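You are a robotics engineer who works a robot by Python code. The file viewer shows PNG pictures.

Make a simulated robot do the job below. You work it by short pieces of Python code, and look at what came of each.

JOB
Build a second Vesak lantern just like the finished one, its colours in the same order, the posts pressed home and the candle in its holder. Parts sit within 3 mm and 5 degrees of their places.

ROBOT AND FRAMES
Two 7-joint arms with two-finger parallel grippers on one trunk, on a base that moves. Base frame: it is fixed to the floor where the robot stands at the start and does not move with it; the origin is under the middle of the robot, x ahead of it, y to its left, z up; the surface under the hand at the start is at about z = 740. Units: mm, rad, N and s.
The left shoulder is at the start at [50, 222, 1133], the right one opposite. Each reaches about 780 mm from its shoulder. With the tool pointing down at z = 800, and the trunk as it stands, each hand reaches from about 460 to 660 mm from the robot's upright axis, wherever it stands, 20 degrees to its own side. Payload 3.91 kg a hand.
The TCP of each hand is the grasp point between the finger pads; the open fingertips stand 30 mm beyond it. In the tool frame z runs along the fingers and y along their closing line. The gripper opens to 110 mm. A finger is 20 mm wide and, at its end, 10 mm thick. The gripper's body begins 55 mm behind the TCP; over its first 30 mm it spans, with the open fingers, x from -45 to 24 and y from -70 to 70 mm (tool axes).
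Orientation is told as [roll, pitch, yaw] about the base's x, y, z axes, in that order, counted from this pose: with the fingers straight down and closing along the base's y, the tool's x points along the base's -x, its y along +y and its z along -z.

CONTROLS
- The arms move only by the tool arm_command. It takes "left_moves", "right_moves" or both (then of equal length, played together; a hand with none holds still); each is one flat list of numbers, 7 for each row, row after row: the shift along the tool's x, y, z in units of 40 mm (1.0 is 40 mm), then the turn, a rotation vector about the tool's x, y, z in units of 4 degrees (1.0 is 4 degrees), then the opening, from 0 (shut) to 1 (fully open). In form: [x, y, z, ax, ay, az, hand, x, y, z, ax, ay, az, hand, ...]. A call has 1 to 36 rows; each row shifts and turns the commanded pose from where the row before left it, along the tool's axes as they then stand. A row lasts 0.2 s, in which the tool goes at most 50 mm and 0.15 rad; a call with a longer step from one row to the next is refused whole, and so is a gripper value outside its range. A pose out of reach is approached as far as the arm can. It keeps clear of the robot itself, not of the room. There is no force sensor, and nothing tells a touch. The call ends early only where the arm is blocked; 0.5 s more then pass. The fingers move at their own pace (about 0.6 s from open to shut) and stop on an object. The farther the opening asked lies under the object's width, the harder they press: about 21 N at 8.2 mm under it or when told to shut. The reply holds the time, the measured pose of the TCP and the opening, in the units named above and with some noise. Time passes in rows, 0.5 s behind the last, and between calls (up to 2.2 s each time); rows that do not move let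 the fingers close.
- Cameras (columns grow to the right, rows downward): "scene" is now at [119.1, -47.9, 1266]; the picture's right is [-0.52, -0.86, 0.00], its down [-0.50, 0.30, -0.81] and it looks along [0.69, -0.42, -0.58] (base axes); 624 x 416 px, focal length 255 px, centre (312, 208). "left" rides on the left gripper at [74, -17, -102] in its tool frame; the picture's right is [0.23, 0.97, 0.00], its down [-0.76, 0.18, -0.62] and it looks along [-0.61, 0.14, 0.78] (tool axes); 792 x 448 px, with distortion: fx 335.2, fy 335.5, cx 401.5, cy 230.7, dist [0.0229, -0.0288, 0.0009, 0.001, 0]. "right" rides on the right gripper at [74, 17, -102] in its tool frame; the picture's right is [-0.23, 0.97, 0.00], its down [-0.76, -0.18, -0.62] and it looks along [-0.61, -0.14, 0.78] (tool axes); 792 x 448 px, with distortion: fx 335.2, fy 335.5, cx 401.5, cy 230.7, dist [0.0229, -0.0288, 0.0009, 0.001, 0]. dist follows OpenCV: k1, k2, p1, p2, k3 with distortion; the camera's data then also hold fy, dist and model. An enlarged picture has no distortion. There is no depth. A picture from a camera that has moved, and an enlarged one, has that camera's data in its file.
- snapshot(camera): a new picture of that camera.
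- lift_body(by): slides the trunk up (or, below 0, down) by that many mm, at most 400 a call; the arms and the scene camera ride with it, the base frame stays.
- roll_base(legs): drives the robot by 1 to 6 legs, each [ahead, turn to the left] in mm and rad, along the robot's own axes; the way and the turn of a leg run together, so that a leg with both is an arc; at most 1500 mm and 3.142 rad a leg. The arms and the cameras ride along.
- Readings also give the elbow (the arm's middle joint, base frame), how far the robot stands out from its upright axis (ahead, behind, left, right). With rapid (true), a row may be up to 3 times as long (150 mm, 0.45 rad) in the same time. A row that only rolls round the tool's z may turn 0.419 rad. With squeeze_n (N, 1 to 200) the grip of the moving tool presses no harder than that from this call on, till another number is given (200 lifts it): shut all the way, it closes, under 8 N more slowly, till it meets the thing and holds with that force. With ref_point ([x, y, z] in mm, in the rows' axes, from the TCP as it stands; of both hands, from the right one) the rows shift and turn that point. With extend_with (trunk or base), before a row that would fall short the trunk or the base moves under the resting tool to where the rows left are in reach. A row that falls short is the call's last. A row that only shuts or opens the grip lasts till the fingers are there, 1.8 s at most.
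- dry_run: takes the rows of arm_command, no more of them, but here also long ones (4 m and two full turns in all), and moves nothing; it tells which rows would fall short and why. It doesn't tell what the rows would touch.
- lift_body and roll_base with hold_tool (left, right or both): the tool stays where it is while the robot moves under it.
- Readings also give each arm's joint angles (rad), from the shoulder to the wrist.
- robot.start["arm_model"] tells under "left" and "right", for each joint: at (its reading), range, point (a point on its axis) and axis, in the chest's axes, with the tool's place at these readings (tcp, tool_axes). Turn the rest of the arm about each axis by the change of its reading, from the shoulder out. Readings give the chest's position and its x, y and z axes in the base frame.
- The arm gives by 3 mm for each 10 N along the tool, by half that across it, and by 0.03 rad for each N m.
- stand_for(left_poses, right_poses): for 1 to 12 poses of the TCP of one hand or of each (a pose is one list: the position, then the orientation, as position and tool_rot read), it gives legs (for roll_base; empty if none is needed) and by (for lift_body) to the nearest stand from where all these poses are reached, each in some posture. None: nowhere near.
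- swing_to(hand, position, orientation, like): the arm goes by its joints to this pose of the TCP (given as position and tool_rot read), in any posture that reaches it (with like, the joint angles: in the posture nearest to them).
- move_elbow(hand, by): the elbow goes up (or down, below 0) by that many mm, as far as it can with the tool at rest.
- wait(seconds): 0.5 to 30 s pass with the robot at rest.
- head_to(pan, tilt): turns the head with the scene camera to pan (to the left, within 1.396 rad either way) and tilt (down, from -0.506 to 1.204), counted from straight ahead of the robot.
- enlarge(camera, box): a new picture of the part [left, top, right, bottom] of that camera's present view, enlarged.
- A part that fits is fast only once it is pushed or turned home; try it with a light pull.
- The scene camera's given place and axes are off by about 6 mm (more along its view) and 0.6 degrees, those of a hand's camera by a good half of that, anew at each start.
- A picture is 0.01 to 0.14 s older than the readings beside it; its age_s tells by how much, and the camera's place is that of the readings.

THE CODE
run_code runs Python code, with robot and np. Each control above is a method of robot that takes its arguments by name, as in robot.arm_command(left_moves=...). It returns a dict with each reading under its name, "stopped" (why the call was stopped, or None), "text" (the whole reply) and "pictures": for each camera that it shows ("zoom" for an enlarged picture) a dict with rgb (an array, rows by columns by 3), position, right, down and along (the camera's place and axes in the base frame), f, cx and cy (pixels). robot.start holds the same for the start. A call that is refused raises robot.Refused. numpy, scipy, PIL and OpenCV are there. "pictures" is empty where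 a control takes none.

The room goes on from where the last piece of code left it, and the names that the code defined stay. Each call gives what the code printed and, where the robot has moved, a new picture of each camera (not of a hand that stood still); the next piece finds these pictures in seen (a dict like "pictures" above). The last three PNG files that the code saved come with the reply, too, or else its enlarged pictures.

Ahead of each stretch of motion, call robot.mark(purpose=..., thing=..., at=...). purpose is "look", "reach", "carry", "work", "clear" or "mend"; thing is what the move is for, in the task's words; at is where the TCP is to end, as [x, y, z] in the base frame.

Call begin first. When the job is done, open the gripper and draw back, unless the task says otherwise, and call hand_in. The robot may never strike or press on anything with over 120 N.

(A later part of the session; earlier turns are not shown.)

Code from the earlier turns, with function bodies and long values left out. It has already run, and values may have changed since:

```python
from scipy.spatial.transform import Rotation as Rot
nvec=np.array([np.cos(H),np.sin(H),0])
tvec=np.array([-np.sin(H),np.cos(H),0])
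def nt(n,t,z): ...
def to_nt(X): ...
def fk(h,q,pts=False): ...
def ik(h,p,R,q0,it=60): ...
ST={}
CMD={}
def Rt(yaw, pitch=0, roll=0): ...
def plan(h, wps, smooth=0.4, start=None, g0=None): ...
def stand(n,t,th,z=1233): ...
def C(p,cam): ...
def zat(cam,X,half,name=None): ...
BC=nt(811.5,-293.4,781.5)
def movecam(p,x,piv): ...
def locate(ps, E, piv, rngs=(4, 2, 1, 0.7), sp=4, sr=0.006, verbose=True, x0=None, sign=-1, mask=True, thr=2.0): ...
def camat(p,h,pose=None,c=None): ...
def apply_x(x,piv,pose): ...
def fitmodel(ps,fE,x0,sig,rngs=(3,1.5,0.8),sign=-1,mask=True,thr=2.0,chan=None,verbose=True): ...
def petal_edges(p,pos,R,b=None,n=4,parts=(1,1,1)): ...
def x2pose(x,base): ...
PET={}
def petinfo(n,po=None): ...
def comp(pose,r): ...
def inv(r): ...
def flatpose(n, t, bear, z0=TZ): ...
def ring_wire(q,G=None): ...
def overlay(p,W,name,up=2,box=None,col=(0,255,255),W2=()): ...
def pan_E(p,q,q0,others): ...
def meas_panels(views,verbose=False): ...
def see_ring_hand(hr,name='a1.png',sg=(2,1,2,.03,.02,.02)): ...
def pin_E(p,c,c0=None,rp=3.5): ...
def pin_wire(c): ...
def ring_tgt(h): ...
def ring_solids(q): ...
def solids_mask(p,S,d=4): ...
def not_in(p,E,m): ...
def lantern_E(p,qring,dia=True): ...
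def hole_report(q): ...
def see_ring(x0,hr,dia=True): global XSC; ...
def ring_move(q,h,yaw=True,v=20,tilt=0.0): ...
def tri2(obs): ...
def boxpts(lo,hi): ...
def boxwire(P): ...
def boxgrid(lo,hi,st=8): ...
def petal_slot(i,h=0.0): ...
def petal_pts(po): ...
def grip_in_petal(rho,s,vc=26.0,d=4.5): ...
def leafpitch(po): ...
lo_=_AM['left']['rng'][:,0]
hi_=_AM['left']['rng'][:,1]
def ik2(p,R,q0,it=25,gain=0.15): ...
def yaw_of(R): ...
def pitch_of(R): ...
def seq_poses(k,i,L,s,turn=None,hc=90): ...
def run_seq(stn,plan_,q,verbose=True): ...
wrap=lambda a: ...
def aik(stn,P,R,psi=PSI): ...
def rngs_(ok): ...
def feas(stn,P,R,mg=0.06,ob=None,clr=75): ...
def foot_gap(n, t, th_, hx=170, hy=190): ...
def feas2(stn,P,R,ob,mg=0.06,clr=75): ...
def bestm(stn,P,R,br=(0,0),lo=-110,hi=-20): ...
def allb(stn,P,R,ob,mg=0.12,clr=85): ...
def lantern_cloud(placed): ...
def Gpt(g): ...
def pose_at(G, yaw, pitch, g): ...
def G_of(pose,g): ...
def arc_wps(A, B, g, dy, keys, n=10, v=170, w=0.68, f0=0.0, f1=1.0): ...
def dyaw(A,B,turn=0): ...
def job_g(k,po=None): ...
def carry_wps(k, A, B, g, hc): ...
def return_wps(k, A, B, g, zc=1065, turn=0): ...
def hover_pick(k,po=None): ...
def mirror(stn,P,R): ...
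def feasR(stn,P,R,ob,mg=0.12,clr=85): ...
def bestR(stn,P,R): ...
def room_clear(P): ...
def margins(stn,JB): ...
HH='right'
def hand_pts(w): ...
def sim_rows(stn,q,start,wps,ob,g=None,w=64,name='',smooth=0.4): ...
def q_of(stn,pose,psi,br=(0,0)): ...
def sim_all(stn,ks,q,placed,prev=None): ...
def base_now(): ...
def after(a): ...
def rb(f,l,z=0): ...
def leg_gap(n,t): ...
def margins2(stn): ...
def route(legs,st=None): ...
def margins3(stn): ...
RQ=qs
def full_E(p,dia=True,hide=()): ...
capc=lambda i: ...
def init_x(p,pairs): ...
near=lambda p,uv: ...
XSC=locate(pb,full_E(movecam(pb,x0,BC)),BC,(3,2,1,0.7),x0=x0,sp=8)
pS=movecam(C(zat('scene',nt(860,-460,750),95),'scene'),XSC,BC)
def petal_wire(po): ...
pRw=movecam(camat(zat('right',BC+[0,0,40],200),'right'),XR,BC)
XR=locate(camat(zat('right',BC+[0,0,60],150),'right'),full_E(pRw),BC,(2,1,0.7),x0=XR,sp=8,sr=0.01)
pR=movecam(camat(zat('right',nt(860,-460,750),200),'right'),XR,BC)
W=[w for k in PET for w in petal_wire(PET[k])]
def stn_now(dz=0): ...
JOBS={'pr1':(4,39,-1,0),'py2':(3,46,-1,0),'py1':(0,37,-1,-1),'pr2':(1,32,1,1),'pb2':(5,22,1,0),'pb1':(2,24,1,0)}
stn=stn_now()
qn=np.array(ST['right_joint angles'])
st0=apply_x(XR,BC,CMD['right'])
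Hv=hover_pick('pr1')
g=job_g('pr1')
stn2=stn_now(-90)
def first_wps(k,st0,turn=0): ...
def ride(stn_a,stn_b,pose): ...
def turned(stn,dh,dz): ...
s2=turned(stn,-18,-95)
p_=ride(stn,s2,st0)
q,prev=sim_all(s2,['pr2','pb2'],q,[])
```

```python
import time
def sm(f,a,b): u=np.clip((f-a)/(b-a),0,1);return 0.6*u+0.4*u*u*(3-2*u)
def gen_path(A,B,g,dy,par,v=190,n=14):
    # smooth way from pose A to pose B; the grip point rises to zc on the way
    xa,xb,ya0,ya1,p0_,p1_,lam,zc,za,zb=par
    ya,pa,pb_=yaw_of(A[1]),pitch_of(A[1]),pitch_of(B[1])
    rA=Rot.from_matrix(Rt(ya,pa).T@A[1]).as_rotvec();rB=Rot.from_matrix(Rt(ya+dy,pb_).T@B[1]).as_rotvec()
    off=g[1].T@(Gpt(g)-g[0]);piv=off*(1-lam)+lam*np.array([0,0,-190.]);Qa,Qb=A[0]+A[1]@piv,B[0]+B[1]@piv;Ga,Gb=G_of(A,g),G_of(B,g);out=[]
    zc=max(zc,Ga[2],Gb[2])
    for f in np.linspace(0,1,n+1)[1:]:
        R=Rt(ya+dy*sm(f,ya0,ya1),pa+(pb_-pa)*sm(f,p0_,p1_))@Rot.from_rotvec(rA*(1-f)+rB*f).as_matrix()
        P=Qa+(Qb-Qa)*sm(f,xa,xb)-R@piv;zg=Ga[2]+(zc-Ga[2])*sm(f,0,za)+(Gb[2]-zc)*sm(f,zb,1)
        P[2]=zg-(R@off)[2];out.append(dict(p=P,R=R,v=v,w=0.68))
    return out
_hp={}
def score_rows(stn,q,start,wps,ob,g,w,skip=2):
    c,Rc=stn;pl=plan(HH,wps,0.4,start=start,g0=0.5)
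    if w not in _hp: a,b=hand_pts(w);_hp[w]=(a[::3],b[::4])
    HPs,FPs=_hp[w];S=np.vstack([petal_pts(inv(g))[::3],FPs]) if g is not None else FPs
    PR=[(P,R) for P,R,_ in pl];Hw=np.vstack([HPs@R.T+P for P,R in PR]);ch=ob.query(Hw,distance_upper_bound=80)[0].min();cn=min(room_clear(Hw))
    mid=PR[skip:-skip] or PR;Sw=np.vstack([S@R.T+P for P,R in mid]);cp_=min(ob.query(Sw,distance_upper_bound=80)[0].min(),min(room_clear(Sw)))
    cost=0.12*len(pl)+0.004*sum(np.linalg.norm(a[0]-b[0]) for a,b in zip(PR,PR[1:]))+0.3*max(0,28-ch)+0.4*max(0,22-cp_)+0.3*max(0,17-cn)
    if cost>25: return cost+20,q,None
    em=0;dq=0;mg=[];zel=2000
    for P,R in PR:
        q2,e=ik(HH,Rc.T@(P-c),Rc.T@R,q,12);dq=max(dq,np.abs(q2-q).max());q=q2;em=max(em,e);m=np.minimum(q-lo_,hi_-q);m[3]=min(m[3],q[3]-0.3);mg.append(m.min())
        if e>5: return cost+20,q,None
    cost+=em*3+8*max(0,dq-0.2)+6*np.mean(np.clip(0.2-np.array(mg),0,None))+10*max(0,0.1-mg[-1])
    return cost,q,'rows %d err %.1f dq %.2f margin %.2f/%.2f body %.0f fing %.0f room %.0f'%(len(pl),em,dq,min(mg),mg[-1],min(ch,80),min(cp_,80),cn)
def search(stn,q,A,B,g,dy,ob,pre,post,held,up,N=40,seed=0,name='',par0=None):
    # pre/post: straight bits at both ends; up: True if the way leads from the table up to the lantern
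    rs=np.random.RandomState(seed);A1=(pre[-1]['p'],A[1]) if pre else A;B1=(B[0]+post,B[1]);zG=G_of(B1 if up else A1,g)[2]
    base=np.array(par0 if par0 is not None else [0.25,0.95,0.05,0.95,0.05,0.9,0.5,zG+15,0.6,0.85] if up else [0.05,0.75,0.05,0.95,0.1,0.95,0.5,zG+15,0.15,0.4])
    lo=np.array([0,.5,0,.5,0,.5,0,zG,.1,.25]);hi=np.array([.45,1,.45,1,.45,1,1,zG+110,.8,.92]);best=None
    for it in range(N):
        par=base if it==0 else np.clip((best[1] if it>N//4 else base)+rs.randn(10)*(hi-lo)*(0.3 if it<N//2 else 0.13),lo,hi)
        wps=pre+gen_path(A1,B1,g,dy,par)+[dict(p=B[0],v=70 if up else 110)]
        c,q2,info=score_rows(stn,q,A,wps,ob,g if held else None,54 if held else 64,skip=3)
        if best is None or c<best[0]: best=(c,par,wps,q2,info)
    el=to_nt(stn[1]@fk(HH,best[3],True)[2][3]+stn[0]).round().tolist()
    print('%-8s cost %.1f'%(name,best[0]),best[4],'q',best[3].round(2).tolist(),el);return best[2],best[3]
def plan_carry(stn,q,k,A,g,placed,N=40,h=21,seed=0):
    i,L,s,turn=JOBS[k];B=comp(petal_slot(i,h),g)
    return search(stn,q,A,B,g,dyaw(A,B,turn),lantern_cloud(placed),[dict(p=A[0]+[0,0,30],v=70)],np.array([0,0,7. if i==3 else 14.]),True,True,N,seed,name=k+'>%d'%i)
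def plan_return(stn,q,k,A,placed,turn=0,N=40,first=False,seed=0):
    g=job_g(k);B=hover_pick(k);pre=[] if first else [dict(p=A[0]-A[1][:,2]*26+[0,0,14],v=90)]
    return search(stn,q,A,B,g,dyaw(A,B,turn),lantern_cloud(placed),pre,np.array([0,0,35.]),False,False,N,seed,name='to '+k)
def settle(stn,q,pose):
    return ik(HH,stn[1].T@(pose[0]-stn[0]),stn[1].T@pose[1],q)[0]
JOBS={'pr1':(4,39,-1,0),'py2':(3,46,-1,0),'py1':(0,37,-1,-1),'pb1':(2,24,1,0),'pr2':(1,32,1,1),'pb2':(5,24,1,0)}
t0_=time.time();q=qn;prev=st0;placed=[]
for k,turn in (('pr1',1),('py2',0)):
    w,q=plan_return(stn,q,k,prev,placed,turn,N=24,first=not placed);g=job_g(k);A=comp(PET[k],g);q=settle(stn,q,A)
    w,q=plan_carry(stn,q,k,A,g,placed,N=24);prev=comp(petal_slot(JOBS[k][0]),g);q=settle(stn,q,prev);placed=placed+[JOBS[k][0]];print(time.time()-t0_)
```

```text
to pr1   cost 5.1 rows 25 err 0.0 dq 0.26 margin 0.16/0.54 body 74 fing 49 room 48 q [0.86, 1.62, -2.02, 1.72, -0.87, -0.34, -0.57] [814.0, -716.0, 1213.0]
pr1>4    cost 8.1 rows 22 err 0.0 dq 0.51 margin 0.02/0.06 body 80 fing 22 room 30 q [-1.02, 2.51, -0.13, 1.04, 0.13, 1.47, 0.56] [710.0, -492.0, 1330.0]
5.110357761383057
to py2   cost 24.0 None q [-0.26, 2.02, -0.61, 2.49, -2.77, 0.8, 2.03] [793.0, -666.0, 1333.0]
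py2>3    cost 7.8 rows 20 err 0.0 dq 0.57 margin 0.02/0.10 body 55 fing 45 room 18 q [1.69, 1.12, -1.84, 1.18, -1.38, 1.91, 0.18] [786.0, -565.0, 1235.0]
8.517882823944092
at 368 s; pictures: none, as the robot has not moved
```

```python
import inspect, time
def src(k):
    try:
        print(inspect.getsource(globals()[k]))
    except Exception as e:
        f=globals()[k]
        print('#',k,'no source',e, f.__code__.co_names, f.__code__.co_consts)
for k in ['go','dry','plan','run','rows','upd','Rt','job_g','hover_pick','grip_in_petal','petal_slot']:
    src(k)
```

```text
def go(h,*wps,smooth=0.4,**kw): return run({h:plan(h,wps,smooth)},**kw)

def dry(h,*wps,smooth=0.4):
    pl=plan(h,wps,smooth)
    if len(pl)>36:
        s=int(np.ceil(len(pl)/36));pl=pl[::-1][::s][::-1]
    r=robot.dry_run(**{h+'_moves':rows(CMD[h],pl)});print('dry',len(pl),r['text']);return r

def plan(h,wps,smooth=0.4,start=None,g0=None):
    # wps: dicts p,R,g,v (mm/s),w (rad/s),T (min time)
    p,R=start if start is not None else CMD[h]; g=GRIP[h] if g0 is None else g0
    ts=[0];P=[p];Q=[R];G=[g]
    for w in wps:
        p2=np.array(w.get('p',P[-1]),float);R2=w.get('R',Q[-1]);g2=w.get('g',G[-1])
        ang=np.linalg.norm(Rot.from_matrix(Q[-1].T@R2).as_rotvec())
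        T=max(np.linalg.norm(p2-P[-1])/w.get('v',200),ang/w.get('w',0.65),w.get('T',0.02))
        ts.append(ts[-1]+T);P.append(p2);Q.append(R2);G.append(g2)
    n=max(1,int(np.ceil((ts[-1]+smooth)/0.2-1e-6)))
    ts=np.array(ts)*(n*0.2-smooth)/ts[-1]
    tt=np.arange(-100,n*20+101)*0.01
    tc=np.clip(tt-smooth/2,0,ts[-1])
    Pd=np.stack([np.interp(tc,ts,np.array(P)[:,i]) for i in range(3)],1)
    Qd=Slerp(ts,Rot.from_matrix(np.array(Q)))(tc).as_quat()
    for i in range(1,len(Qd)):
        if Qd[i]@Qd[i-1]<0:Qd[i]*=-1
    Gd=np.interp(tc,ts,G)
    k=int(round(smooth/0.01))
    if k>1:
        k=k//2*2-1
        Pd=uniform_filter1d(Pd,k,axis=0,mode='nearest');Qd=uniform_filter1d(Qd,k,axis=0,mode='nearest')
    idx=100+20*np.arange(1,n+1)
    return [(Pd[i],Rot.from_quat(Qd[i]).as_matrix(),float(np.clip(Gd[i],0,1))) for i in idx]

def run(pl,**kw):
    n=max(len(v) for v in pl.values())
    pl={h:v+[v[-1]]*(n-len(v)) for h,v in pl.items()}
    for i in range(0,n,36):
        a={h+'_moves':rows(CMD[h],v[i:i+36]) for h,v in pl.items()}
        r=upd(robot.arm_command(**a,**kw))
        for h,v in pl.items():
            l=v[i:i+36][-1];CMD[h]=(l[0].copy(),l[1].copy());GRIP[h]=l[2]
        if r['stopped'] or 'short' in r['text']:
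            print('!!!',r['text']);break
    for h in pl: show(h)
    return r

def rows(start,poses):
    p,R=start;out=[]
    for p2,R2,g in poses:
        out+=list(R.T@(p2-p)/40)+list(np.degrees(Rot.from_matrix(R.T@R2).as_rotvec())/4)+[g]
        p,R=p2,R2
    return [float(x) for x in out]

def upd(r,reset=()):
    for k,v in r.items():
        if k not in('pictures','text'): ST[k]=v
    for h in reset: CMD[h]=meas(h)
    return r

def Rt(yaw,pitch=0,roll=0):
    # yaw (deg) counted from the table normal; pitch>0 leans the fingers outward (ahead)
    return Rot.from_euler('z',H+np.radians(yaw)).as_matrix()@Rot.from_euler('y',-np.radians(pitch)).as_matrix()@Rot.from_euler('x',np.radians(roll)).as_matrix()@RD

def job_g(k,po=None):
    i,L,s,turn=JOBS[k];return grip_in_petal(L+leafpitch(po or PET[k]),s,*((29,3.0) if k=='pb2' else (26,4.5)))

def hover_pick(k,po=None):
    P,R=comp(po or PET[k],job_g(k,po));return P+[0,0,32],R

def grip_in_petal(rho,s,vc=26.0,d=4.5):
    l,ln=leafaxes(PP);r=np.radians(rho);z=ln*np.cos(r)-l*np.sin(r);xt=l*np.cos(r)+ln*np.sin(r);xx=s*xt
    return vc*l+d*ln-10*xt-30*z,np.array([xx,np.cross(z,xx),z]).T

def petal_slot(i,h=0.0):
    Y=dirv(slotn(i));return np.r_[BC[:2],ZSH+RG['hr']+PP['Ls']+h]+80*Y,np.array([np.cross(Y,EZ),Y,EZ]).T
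at 368 s; pictures: none, as the robot has not moved
```

```python
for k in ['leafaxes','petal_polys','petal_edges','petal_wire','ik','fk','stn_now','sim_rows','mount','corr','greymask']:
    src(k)
np.set_printoptions(precision=3,suppress=True)
print(lo_,hi_)
print(XR,XSC)
print({k:v for k,v in ST.items()})
```

```text
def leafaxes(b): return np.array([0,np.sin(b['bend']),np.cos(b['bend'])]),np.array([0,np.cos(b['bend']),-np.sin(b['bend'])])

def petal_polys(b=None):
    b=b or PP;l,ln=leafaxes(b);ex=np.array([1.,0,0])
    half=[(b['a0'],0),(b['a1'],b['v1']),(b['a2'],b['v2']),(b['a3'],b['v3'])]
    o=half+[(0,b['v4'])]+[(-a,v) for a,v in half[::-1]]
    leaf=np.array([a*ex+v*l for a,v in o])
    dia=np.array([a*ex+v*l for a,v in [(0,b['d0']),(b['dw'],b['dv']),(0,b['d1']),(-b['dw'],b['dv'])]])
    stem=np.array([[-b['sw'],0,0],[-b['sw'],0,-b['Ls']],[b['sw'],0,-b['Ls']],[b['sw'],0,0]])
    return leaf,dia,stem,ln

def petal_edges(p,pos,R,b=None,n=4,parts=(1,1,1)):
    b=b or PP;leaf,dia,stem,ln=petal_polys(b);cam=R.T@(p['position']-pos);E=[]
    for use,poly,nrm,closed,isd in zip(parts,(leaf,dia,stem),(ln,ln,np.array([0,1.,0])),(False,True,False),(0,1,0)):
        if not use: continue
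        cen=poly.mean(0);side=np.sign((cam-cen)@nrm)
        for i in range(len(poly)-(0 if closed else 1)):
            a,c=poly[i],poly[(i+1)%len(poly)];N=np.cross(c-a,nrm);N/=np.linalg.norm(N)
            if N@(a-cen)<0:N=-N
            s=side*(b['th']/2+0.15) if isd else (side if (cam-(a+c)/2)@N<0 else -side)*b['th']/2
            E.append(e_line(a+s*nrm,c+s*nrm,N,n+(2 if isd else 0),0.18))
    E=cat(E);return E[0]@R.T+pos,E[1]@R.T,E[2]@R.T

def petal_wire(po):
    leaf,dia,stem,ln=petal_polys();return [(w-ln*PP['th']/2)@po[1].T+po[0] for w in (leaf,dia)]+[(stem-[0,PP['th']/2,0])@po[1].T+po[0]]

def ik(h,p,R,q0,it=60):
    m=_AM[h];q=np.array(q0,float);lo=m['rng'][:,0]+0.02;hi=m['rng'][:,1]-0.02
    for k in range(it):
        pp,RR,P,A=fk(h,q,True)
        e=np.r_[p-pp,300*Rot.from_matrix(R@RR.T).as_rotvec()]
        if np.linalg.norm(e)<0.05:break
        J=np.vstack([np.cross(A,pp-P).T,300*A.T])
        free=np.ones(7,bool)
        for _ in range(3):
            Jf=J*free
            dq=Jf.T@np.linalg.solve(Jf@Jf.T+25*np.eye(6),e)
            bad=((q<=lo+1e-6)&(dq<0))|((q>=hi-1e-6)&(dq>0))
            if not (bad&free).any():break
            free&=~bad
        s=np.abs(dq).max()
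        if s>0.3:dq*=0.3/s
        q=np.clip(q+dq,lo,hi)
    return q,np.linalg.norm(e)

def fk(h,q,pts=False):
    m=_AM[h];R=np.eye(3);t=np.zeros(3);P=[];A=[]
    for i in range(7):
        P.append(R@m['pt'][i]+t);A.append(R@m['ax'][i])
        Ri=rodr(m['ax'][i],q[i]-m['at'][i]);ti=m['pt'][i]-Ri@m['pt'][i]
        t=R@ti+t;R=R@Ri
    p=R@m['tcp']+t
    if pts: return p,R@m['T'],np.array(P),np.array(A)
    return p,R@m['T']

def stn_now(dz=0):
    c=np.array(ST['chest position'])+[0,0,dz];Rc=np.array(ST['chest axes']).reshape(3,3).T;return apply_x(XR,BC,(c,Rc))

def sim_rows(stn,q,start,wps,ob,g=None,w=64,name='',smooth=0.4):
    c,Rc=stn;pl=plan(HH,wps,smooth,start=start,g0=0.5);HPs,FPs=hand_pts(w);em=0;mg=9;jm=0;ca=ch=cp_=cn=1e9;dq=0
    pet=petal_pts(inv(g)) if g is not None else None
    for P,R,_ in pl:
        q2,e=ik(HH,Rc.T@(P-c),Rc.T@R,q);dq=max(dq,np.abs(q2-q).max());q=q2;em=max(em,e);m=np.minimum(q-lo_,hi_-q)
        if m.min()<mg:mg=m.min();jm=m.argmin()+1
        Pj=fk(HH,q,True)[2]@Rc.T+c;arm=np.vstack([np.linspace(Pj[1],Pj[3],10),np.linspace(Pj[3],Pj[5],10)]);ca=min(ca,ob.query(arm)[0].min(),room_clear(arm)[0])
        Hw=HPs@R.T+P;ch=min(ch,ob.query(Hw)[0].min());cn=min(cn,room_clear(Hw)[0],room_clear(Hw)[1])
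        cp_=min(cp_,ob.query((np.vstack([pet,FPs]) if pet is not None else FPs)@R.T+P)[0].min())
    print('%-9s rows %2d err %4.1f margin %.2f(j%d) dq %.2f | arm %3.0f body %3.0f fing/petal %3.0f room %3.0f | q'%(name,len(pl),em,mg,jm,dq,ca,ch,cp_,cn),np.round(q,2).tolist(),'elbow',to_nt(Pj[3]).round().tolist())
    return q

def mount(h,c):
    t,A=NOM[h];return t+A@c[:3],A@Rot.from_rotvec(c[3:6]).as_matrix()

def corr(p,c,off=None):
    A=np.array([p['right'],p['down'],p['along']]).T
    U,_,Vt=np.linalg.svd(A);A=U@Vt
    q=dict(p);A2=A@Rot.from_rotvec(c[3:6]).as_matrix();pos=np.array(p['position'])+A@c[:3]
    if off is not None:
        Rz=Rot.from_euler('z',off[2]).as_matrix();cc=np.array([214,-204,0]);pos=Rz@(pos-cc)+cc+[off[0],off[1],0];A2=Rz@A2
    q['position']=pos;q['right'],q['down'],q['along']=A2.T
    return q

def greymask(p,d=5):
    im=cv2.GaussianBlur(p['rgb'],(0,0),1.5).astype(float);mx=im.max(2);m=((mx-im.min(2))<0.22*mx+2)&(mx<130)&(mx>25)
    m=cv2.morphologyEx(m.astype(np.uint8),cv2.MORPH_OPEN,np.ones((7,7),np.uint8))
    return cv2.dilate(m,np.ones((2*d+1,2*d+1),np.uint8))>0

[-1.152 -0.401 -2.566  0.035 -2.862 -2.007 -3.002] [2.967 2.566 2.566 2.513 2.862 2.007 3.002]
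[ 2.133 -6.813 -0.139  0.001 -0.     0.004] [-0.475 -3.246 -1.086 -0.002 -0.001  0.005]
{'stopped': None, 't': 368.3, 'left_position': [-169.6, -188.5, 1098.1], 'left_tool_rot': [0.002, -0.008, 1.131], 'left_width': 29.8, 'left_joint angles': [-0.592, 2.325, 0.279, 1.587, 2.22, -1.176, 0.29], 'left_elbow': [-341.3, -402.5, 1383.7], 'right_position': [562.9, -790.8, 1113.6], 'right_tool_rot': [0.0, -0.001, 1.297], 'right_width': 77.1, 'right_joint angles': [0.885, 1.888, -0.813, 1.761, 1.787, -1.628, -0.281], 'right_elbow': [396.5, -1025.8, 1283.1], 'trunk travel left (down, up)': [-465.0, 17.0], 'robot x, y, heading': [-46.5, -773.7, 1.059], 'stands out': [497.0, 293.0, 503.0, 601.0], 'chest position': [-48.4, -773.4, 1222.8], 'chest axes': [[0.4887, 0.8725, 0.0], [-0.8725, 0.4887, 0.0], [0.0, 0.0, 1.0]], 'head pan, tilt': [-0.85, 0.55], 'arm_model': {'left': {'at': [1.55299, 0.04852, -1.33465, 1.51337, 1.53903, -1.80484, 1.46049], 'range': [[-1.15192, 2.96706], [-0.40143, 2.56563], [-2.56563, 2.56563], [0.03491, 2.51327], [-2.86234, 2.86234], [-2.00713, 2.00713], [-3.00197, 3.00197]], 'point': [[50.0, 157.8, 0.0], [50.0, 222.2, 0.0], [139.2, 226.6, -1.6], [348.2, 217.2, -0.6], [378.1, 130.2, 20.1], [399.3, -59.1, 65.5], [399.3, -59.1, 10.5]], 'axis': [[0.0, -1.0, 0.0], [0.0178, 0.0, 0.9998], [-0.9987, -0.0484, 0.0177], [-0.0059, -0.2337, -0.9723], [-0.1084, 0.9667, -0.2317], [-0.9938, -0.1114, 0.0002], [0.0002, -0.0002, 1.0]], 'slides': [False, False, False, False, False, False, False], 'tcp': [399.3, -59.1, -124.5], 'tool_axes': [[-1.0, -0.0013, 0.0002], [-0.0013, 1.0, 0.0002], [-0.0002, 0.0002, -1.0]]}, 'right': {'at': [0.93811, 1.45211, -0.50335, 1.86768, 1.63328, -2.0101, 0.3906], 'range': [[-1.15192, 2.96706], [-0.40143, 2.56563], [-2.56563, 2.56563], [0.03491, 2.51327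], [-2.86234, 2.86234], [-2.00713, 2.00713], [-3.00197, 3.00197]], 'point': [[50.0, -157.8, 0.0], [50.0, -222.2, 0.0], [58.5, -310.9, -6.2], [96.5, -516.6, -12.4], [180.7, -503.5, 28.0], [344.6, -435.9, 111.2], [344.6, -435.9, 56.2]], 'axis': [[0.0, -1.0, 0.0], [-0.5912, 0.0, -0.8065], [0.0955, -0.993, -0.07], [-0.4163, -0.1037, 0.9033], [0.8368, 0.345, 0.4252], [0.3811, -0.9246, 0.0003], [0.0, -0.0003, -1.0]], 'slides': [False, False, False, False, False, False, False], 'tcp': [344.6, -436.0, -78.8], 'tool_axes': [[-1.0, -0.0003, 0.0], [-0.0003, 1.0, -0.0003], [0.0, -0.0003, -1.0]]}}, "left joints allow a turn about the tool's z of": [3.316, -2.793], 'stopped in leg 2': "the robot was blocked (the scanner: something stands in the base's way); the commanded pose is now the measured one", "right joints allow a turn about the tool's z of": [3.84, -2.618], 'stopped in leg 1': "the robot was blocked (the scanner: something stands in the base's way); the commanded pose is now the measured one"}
at 368 s; pictures: none, as the robot has not moved
```

```python
ps=C(robot.snapshot(camera='scene')['pictures']['scene'],'scene')
W=[w for k in PET for w in petal_wire(PET[k])]
overlay(movecam(ps,XSC,BC),W,'a1.png',2)
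pr=robot.snapshot(camera='right')['pictures']['right']
p=movecam(camat(pr,'right'),XR,BC)
overlay(p,W+ring_wire(RQ),'a2.png',2)
```

```text
at 368 s; pictures: a1.png, a2.png
```

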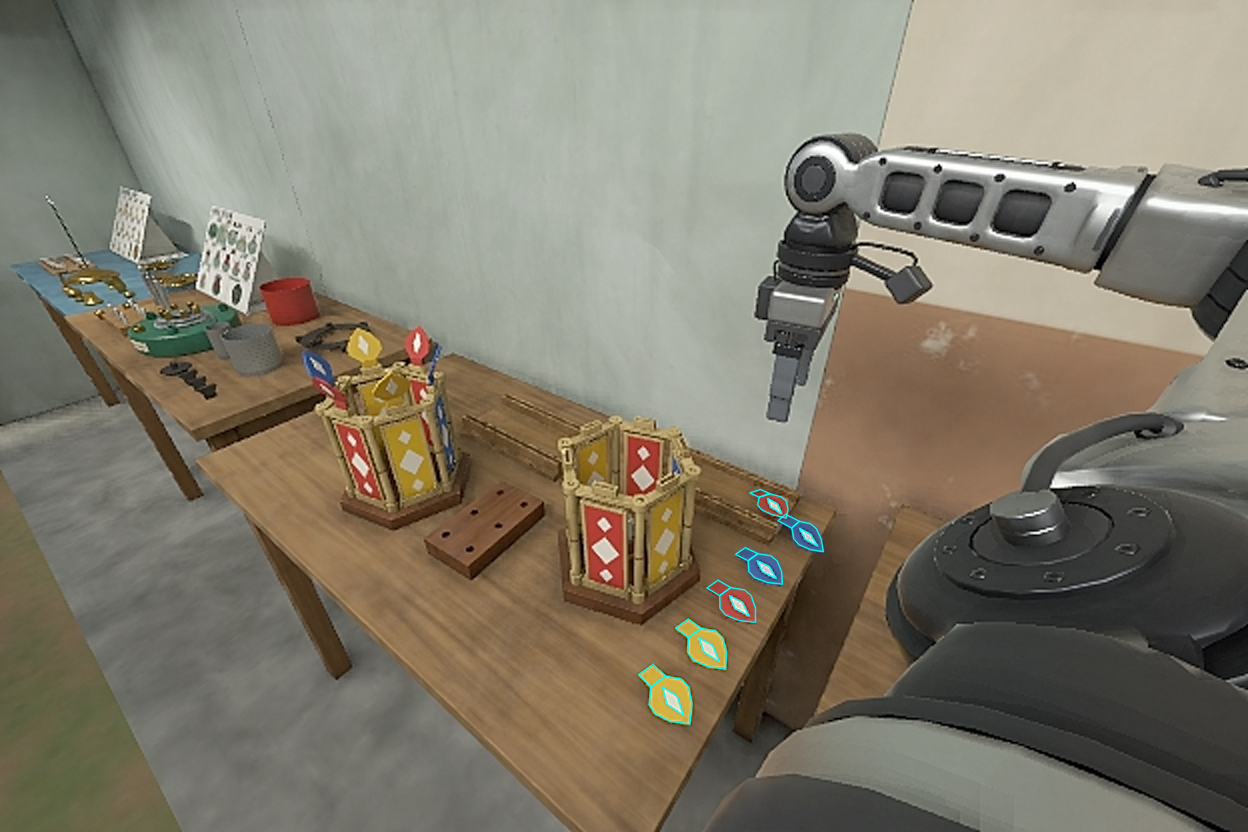

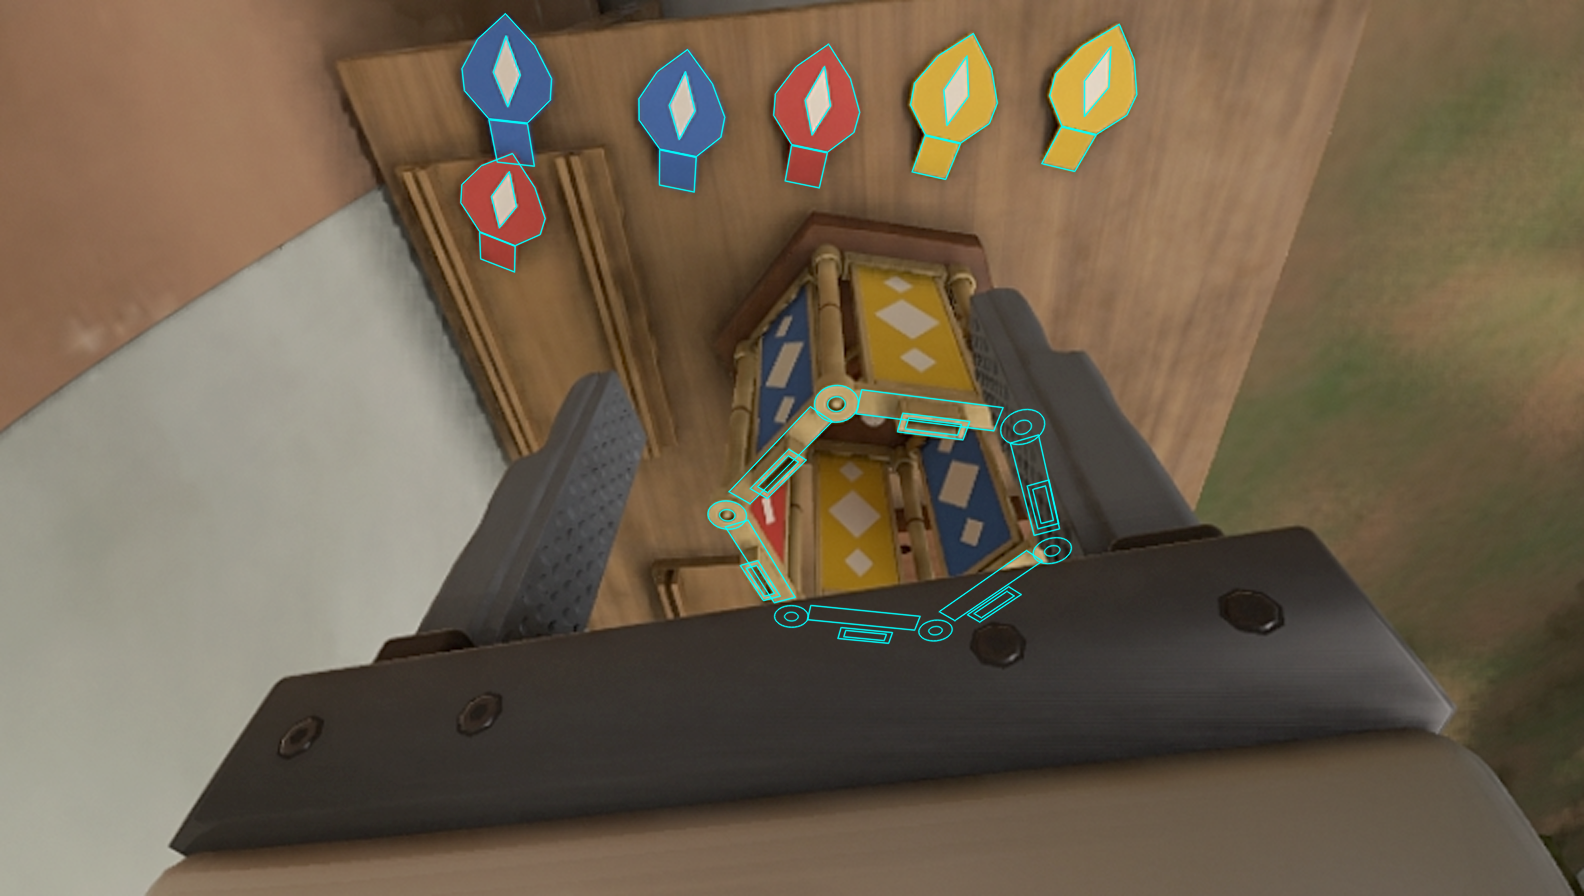

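```python
ob0=lantern_cloud([])
def table(stn,JJ):
    for k,(i,L,s,turn) in JJ.items():
        g=grip_in_petal(L+leafpitch(PET[k]),s,*((29,3.0) if k=='pb2' else (26,4.5)))
        A=comp(PET[k],g);B=comp(petal_slot(i,0),g);B2=comp(petal_slot(i,30),g)
        f=lambda X:('%.2f psi%d j%d'%bestR(stn,*X))+' '+feasR(stn,*X,ob0,0.08)
        print(k,'L',L,'s',s,'| pick',f(A),'| slot',i,f(B),'| +30',f(B2))
for dz in (17,0,-45,-90):
    print('dz',dz);table(stn_now(dz),JOBS)
q=np.array(ST['right_joint angles'])
t0=time.time();w_,q_=plan_return(stn_now(),q,'pb1',apply_x(XR,BC,CMD['right']),[],0,10,True);print(time.time()-t0)
import os;print(os.cpu_count())
try:
    import numba;print('numba')
except Exception as e: print(e)
import shutil;print(shutil.which('gcc'),shutil.which('cc'))
```

```text
dz 17
pr1 L 39 s -1 | pick 0.96 psi30 j4 Hi[35..35] Lo[-150..-75,20..75,100..150] | slot 4 0.42 psi70 j6 Lo[55..110] | +30 0.38 psi70 j6 Lo[-30..-30,55..105]
py2 L 46 s -1 | pick 0.58 psi35 j4 Hi[55..60] Lo[-90..-90,20..120,140..150] | slot 3 0.04 psi90 j7 Lo[-110..-35] | +30 0.05 psi85 j7 Lo[-105..-35]
py1 L 37 s -1 | pick 0.70 psi35 j4 Hi[45..45] Lo[-125..-80,25..100,130..150] | slot 0 1.06 psi85 j4 Hi[15..15,25..60] Lo[-150..-30,65..150] | +30 1.04 psi90 j4 Hi[25..65] Lo[-150..-25,70..150]
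pb1 L 24 s 1 | pick 0.88 psi130 j4 Lo[-150..-65,35..150] | slot 2 0.25 psi60 j6 Lo[-150..-70,50..80] | +30 0.21 psi60 j6 Lo[-150..-70,50..70]
pr2 L 32 s 1 | pick -1.00 psi0 j0 far | slot 1 0.72 psi80 j6 Hi[20..50] Lo[-150..-145,-40..-35,60..150] | +30 0.68 psi80 j6 Hi[25..60] Lo[-150..-150,-40..-35,65..150]
pb2 L 24 s 1 | pick -1.00 psi0 j0 far | slot 5 0.76 psi115 j5 Lo[-75..-35,80..150] | +30 0.75 psi115 j5 Lo[-65..-30,80..150]
dz 0
pr1 L 39 s -1 | pick 0.90 psi30 j4 Lo[-150..-75,25..75,105..150] | slot 4 0.40 psi70 j6 Lo[-30..-30,55..110] | +30 0.36 psi70 j6 Hi[45..45] Lo[-30..-30,60..105]
py2 L 46 s -1 | pick 0.51 psi35 j4 Hi[50..55] Lo[20..120,140..150] | slot 3 0.04 psi85 j7 Lo[-105..-35] | +30 0.04 psi80 j7 Lo[-100..-35]
py1 L 37 s -1 | pick 0.64 psi35 j4 Lo[-125..-80,30..105,130..150] | slot 0 1.05 psi90 j4 Hi[15..15,25..65] Lo[-150..-30,70..150] | +30 1.03 psi90 j4 Hi[25..70] Lo[-150..-25,70..150]
pb1 L 24 s 1 | pick 0.88 psi130 j1 Lo[-150..-60,35..150] | slot 2 0.23 psi60 j6 Lo[-150..-70,50..75] | +30 0.19 psi60 j6 Lo[-150..-70,55..70]
pr2 L 32 s 1 | pick 0.01 psi50 j4 Lo[-150..-80,0..15,55..150] | slot 1 0.70 psi80 j6 Hi[25..55] Lo[-150..-150,-40..-35,65..150] | +30 0.66 psi80 j3 Hi[25..65] Lo[-40..-35,65..150]
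pb2 L 24 s 1 | pick 0.05 psi45 j4 Lo[-150..-85,-5..5,50..150] | slot 5 0.76 psi115 j5 Lo[-70..-35,80..150] | +30 0.75 psi115 j5 Hi[0..40] Lo[-65..-30,80..150]
dz -45
pr1 L 39 s -1 | pick 0.33 psi130 j7 Hi[10..40] Lo[-150..-60,25..25,75..80,110..150] | slot 4 0.34 psi70 j6 Hi[45..50] Lo[-35..-30,60..100] | +30 0.29 psi70 j6 Hi[45..60] Lo[-35..-25,65..95]
py2 L 46 s -1 | pick 0.34 psi35 j4 Hi[50..50] Lo[30..120,145..150] | slot 3 0.04 psi80 j7 Lo[-100..-35] | +30 0.03 psi75 j7 Lo[-95..-40]
py1 L 37 s -1 | pick 0.26 psi95 j1 Hi[25..40] Lo[-120..-70,35..35,70..105,135..150] | slot 0 1.03 psi90 j4 Hi[25..75] Lo[-150..-25,75..150] | +30 0.95 psi95 j6 Hi[25..80] Lo[-150..-20,75..150]
pb1 L 24 s 1 | pick 0.82 psi130 j6 Hi[10..20,35..45,130..130] Lo[-150..-45,60..150] | slot 2 0.17 psi60 j6 Lo[-150..-70,55..65] | +30 0.13 psi60 j6 Hi[35..45] Lo[-150..-70,55..65]
pr2 L 32 s 1 | pick 0.38 psi60 j4 Lo[-150..-60,45..150] | slot 1 0.61 psi80 j3 Hi[25..70] Lo[-40..-35,65..150] | +30 0.56 psi85 j6 Hi[30..75] Lo[-40..-35,70..150]
pb2 L 24 s 1 | pick 0.40 psi60 j4 Lo[-150..-65,45..150] | slot 5 0.75 psi115 j5 Hi[0..40] Lo[-60..-25,80..150] | +30 0.73 psi115 j5 Hi[0..40] Lo[-60..-25,80..150]
dz -90
pr1 L 39 s -1 | pick 0.24 psi130 j7 Hi[-10..70] Lo[-150..-35,0..20,115..150] | slot 4 0.27 psi70 j6 Hi[50..65] Lo[-35..-25,65..95] | +30 0.21 psi70 j6 Hi[50..70] Lo[-40..-25,65..90]
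py2 L 46 s -1 | pick 0.19 psi40 j4 Lo[-85..-85,40..50,75..120,150..150] | slot 3 0.02 psi75 j7 Lo[-90..-40] | +30 -0.01 psi70 j7 Lo[-85..-40]
py1 L 37 s -1 | pick 0.21 psi100 j1 Hi[-5..55] Lo[-120..-55,25..25,90..105,140..150] | slot 0 0.93 psi95 j6 Hi[30..80] Lo[-150..-20,75..150] | +30 0.89 psi95 j6 Hi[30..85] Lo[-150..-20,80..150]
pb1 L 24 s 1 | pick 0.73 psi125 j1 Hi[-10..15,30..75,110..135] Lo[-150..-20,80..150] | slot 2 0.11 psi60 j6 Hi[35..50] Lo[-150..-70,55..60] | +30 0.08 psi60 j6 Hi[35..55] Lo[-150..-70]
pr2 L 32 s 1 | pick 0.57 psi60 j4 Lo[-150..-45,45..150] | slot 1 0.54 psi85 j6 Hi[30..75] Lo[-40..-35,70..150] | +30 0.51 psi85 j6 Hi[30..80] Lo[-45..-35,70..145]
pb2 L 24 s 1 | pick 0.58 psi80 j4 Lo[-150..-45,40..150] | slot 5 0.73 psi115 j5 Hi[5..40] Lo[-55..-20,80..150] | +30 0.71 psi115 j5 Hi[5..40] Lo[-55..-15,80..150]
to pb1   cost 2.8 rows 12 err 0.0 dq 0.18 margin 0.41/0.62 body 72 fing 67 room 54 q [0.84, 1.57, -1.82, 1.35, 2.24, -0.23, -0.53] [815.0, -702.0, 1206.0]
0.3404712677001953
2
No module named 'numba'
None None
at 368 s; pictures: none, as the robot has not moved
```

```python
np.set_printoptions(precision=2,suppress=True,linewidth=200)
stn=stn_now(17)
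HP,FP=hand_pts(64)
for k in ('py2','py1','pr1','pb1'):
    for L in (37,42,46,50,54,58):
        g=grip_in_petal(L+leafpitch(PET[k]),-1);P,R=comp(PET[k],g);Hw=HP@R.T+P;Fw=FP@R.T+P
        on=(Hw@tvec>-513)
        print(k,L,'neighbour %.0f table %.0f fing z %.1f'%(room_clear(Hw)[0],Hw[on,2].min()-738.9,Fw[:,2].min()-738.9),'pick',np.round(bestR(stn,P,R),2),'slot3',np.round(bestR(stn,*comp(petal_slot(3,0),g)),2),np.round(bestR(stn,*comp(petal_slot(3,25),g)),2))
for L in (46,54):
    g=grip_in_petal(L+leafpitch(PET['py2']),-1)
    for psi in range(30,130,10):
        print(L,psi,q_of(stn,comp(petal_slot(3,10),g),psi),q_of(stn,comp(PET['py2'],g),psi))
```

```text
py2 37 neighbour 35 table 63 fing z 0.9 pick [ 0.53 40.    4.  ] slot3 [-0.05 85.    7.  ] [-0.04 80.    7.  ]
py2 42 neighbour 24 table 63 fing z 0.9 pick [ 0.55 35.    4.  ] slot3 [ 0.01 90.    7.  ] [ 0.01 85.    7.  ]
py2 46 neighbour 16 table 64 fing z 0.9 pick [ 0.58 35.    4.  ] slot3 [ 0.04 90.    7.  ] [ 0.05 85.    7.  ]
py2 50 neighbour 11 table 65 fing z 0.9 pick [ 0.61 30.    4.  ] slot3 [ 0.07 90.    7.  ] [ 0.08 90.    7.  ]
py2 54 neighbour 6 table 67 fing z 0.9 pick [ 0.65 30.    4.  ] slot3 [ 0.1 90.   7. ] [ 0.11 90.    7.  ]
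py2 58 neighbour 0 table 69 fing z 0.9 pick [ 0.7 30.   4. ] slot3 [ 0.12 90.    7.  ] [ 0.13 95.    7.  ]
py1 37 neighbour 34 table 68 fing z 0.9 pick [ 0.7 35.   4. ] slot3 [-0.05 85.    7.  ] [-0.04 80.    7.  ]
py1 42 neighbour 23 table 68 fing z 0.9 pick [ 0.72 30.    4.  ] slot3 [ 0.01 90.    7.  ] [ 0.01 85.    7.  ]
py1 46 neighbour 14 table 64 fing z 0.9 pick [ 0.74 30.    4.  ] slot3 [ 0.04 90.    7.  ] [ 0.05 85.    7.  ]
py1 50 neighbour 9 table 65 fing z 0.9 pick [ 0.77 30.    4.  ] slot3 [ 0.07 90.    7.  ] [ 0.08 90.    7.  ]
py1 54 neighbour 5 table 67 fing z 0.9 pick [ 0.8 30.   4. ] slot3 [ 0.1 90.   7. ] [ 0.11 90.    7.  ]
py1 58 neighbour 0 table 69 fing z 0.9 pick [ 0.85 30.    4.  ] slot3 [ 0.12 90.    7.  ] [ 0.13 95.    7.  ]
pr1 37 neighbour 32 table 68 fing z 0.9 pick [ 0.95 30.    4.  ] slot3 [-0.05 85.    7.  ] [-0.04 80.    7.  ]
pr1 42 neighbour 21 table 68 fing z 0.9 pick [ 0.97 30.    4.  ] slot3 [ 0.01 90.    7.  ] [ 0.01 85.    7.  ]
pr1 46 neighbour 13 table 64 fing z 0.9 pick [ 0.94 30.    1.  ] slot3 [ 0.04 90.    7.  ] [ 0.05 85.    7.  ]
pr1 50 neighbour 7 table 65 fing z 0.9 pick [ 0.84 30.    1.  ] slot3 [ 0.07 90.    7.  ] [ 0.08 90.    7.  ]
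pr1 54 neighbour 4 table 67 fing z 0.9 pick [ 0.79 30.    1.  ] slot3 [ 0.1 90.   7. ] [ 0.11 90.    7.  ]
pr1 58 neighbour 0 table 75 fing z 0.9 pick [ 0.76 30.    1.  ] slot3 [ 0.12 90.    7.  ] [ 0.13 95.    7.  ]
pb1 37 neighbour 29 table 68 fing z 0.9 pick [ 0.87 30.    5.  ] slot3 [-0.05 85.    7.  ] [-0.04 80.    7.  ]
pb1 42 neighbour 18 table 68 fing z 0.9 pick [ 0.89 30.    4.  ] slot3 [ 0.01 90.    7.  ] [ 0.01 85.    7.  ]
pb1 46 neighbour 9 table 69 fing z 0.9 pick [ 0.87 30.    4.  ] slot3 [ 0.04 90.    7.  ] [ 0.05 85.    7.  ]
pb1 50 neighbour 3 table 71 fing z 0.9 pick [ 0.85 30.    4.  ] slot3 [ 0.07 90.    7.  ] [ 0.08 90.    7.  ]
pb1 54 neighbour 0 table 73 fing z 0.9 pick [ 0.81 30.    4.  ] slot3 [ 0.1 90.   7. ] [ 0.11 90.    7.  ]
pb1 58 neighbour 0 table 75 fing z 0.9 pick [ 0.76 30.    4.  ] slot3 [ 0.12 90.    7.  ] [ 0.13 95.    7.  ]
46 30 [ 2.14  0.77 -2.99  1.16  2.46 -1.45  3.08] [ 0.6   1.22 -2.01  1.93 -0.66 -1.06 -0.8 ]
46 40 [ 2.1   0.86 -2.82  1.16  2.31 -1.51 -3.14] [ 0.18  1.25 -1.5   1.93 -0.68 -0.97 -0.93]
46 50 [ 2.04  0.95 -2.62  1.16  2.16 -1.59 -3.08] [-0.22  1.2  -1.03  1.93 -0.7  -0.87 -1.07]
46 60 [ 1.94  1.02 -2.39  1.16  2.02 -1.68 -3.03] [-0.49  1.11 -0.68  1.93 -0.69 -0.78 -1.23]
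46 70 [ 1.79  1.08 -2.11  1.16  1.88 -1.77 -2.99] [-0.64  0.99 -0.45  1.93 -0.66 -0.69 -1.4 ]
46 80 [ 1.6   1.12 -1.8   1.16  1.74 -1.86 -2.97] [-0.72  0.86 -0.28  1.93 -0.6  -0.6  -1.59]
46 90 [ 1.38  1.12 -1.45  1.16  1.6  -1.96 -2.96] [-0.76  0.72 -0.15  1.93 -0.5  -0.53 -1.82]
46 100 [ 1.18  1.1  -1.12  1.16  1.45 -2.05 -2.96] [-0.78  0.58 -0.03  1.93 -0.35 -0.47 -2.1 ]
46 110 [ 1.02  1.04 -0.83  1.16  1.3  -2.15 -2.98] [-0.78  0.44  0.07  1.93 -0.15 -0.43 -2.43]
46 120 [ 0.9   0.97 -0.59  1.16  1.13 -2.24 -3.02] [-0.76  0.3   0.16  1.93  0.08 -0.43 -2.78]
54 30 [ 2.29  0.79 -3.1   1.33  2.45 -1.26  3.11] [ 0.22  1.19 -1.63  1.86 -0.87 -1.11 -0.78]
54 40 [ 2.28  0.89 -2.95  1.33  2.3  -1.34 -3.09] [-0.14  1.17 -1.2   1.86 -0.92 -1.   -0.89]
54 50 [ 2.23  1.   -2.77  1.33  2.15 -1.42 -3.03] [-0.41  1.09 -0.84  1.86 -0.96 -0.89 -0.99]
54 60 [ 2.13  1.09 -2.55  1.33  2.01 -1.52 -2.97] [-0.59  0.99 -0.58  1.86 -0.99 -0.77 -1.1 ]
54 70 [ 1.96  1.17 -2.26  1.33  1.87 -1.62 -2.93] [-0.7   0.87 -0.39  1.86 -1.   -0.65 -1.22]
54 80 [ 1.71  1.22 -1.88  1.33  1.74 -1.73 -2.91] [-0.76  0.73 -0.24  1.86 -0.99 -0.53 -1.35]
54 90 [ 1.4   1.23 -1.45  1.33  1.6  -1.84 -2.9 ] [-0.79  0.6  -0.11  1.86 -0.93 -0.42 -1.53]
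54 100 [ 1.11  1.2  -1.04  1.33  1.47 -1.95 -2.9 ] [-0.8   0.46  0.    1.86 -0.78 -0.31 -1.8 ]
54 110 [ 0.9   1.13 -0.71  1.33  1.32 -2.05 -2.92] [-0.79  0.32  0.11  1.86 -0.45 -0.22 -2.24]
54 120 [ 0.78  1.04 -0.46  1.33  1.16 -2.16 -2.96] [-0.77  0.19  0.21  1.86  0.11 -0.2  -2.92]
at 368 s; pictures: none, as the robot has not moved
```

```python
import itertools
PS=np.radians(np.arange(15,141,5.))
def postures(stn,pose,ob):
    P2,R2,Mw=mirror(stn,*pose);r=aik(stn,P2,R2,PS)
    if r is None: return None
    Q,E,W,S=r;c=stn[0];E=(E-c)@Mw+c;W=Mw@(W-c)+c;S=Mw@(S-c)+c
    Mj=np.minimum(Q-lo_,hi_-Q);Mj[...,3]=np.minimum(Q[...,3]-0.2,hi_[3]-Q[...,3]);M=Mj.min(-1)
    f=np.linspace(0,1,8)[:,None,None];pts=np.concatenate([S+(E-S)*f,E+(W-E)*f])
    cl=ob.query(pts.reshape(-1,3))[0].reshape(16,-1).min(0)
    Qn=np.stack([pts@nvec,pts@tvec,pts[...,2]],-1)
    nb=np.linalg.norm(np.stack([np.clip(580-Qn[...,0],0,None),np.clip(Qn[...,1]+600,0,None),np.clip(Qn[...,2]-801,0,None)],-1),axis=-1).min(0)
    rk=np.linalg.norm(np.stack([np.clip(580-Qn[...,0],0,None),np.clip(Qn[...,1]+695,0,None),np.clip(Qn[...,2]-865,0,None)],-1),axis=-1).min(0)
    cl=np.minimum(cl,np.minimum(nb+15,rk))
    cost=8*np.clip(0.3-M,0,None)+100*(M<0.08)+0.05*np.clip(110-cl,0,None)+100*(cl<80)
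    psi=np.broadcast_to(np.degrees(PS),M.shape);ok=cost<50
    return Q[ok],cost[ok],psi[ok],M[ok],np.broadcast_to(cl,M.shape)[ok]
def gof(k,L,s,po=None): return grip_in_petal(L+leafpitch(po or PET[k]),s,*((29,3.0) if k=='pb2' else (26,4.5)))
oball=lantern_cloud(range(6))
OPT={'py2':[(44,-1),(24,1)],'py1':[(40,-1),(24,1)],'pr1':[(39,-1),(24,1)],'pb1':[(37,-1),(24,1)],'pr2':[(32,1),(40,-1)],'pb2':[(24,1),(32,-1)]}
SL={'y':(0,3),'r':(1,4),'b':(2,5)}
DZ=(0,-45,-90)
PK={};PLc={}
for dz in DZ:
    stn=stn_now(dz)
    for k in OPT:
        for L,s in OPT[k]:
            g=gof(k,L,s);PK[k,s,dz]=postures(stn,comp(PET[k],g),oball)
            line='%d %s s%+d pick '%(dz,k,s);r=PK[k,s,dz];line+='none' if r is None or not len(r[0]) else '%.2f(%d)'%(r[1].min(),len(r[0]))
            for i in SL[k[1]]:
                r=PLc[k,s,i,dz]=postures(stn,comp(petal_slot(i,15),g),oball);line+=' | slot%d '%i+('none' if r is None or not len(r[0]) else '%.2f(%d)'%(r[1].min(),len(r[0])))
                hw=hand_pts(64)[0];B=comp(petal_slot(i,0),g);line+=' body %.0f'%oball.query(hw@B[1].T+B[0])[0].min()
            print(line)
```

```text
0 py2 s-1 pick 0.97(28) | slot0 0.00(39) body 46 | slot3 0.68(10) body 46
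0 py2 s+1 pick 0.00(21) | slot0 0.00(47) body 42 | slot3 none body 42
0 py1 s-1 pick 0.24(29) | slot0 0.00(39) body 38 | slot3 0.95(6) body 38
0 py1 s+1 pick 0.00(32) | slot0 0.00(47) body 42 | slot3 none body 42
0 pr1 s-1 pick 0.05(33) | slot1 0.00(46) body 35 | slot4 0.00(25) body 35
0 pr1 s+1 pick 0.00(36) | slot1 0.00(39) body 42 | slot4 1.09(12) body 42
0 pb1 s-1 pick 0.00(49) | slot2 0.00(22) body 29 | slot5 0.00(46) body 29
0 pb1 s+1 pick 0.00(45) | slot2 0.73(10) body 42 | slot5 0.00(44) body 42
0 pr2 s+1 pick 1.52(45) | slot1 0.00(45) body 44 | slot4 0.00(22) body 44
0 pr2 s-1 pick 0.00(46) | slot1 0.00(47) body 46 | slot4 0.00(32) body 46
0 pb2 s+1 pick 1.22(45) | slot2 2.55(4) body 19 | slot5 1.38(34) body 19
0 pb2 s-1 pick 0.72(46) | slot2 0.82(8) body 1 | slot5 0.00(44) body 1
-45 py2 s-1 pick 0.97(20) | slot0 0.00(39) body 46 | slot3 0.48(11) body 46
-45 py2 s+1 pick 0.00(26) | slot0 0.00(45) body 42 | slot3 none body 42
-45 py1 s-1 pick 0.24(14) | slot0 0.00(43) body 38 | slot3 0.93(8) body 38
-45 py1 s+1 pick 0.00(30) | slot0 0.00(45) body 42 | slot3 none body 42
-45 pr1 s-1 pick 0.05(22) | slot1 0.00(49) body 35 | slot4 0.00(29) body 35
-45 pr1 s+1 pick 0.00(33) | slot1 0.00(42) body 42 | slot4 1.47(7) body 42
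-45 pb1 s-1 pick 0.00(36) | slot2 0.46(24) body 29 | slot5 0.00(47) body 29
-45 pb1 s+1 pick 0.00(46) | slot2 1.19(8) body 42 | slot5 0.00(45) body 42
-45 pr2 s+1 pick 0.00(44) | slot1 0.00(48) body 44 | slot4 0.20(25) body 44
-45 pr2 s-1 pick 0.00(46) | slot1 0.00(50) body 46 | slot4 0.00(33) body 46
-45 pb2 s+1 pick 0.00(45) | slot2 2.95(2) body 19 | slot5 1.38(45) body 19
-45 pb2 s-1 pick 0.00(46) | slot2 1.25(4) body 1 | slot5 0.00(45) body 1
-90 py2 s-1 pick 1.94(4) | slot0 0.00(39) body 46 | slot3 0.70(7) body 46
-90 py2 s+1 pick 0.87(30) | slot0 0.00(46) body 42 | slot3 none body 42
-90 py1 s-1 pick 0.24(21) | slot0 0.00(40) body 38 | slot3 1.09(5) body 38
-90 py1 s+1 pick 0.00(33) | slot0 0.00(46) body 42 | slot3 none body 42
-90 pr1 s-1 pick 0.05(24) | slot1 0.00(51) body 35 | slot4 0.08(27) body 35
-90 pr1 s+1 pick 0.00(36) | slot1 0.00(44) body 42 | slot4 none body 42
-90 pb1 s-1 pick 0.00(53) | slot2 0.23(24) body 29 | slot5 0.00(47) body 29
-90 pb1 s+1 pick 0.00(42) | slot2 1.08(12) body 42 | slot5 0.00(47) body 42
-90 pr2 s+1 pick 0.00(41) | slot1 0.00(50) body 44 | slot4 0.42(26) body 44
-90 pr2 s-1 pick 0.00(39) | slot1 0.00(52) body 46 | slot4 0.00(32) body 46
-90 pb2 s+1 pick 0.00(42) | slot2 none body 19 | slot5 1.38(41) body 19
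-90 pb2 s-1 pick 0.00(53) | slot2 1.40(10) body 1 | slot5 0.00(47) body 1
at 368 s; pictures: none, as the robot has not moved
```

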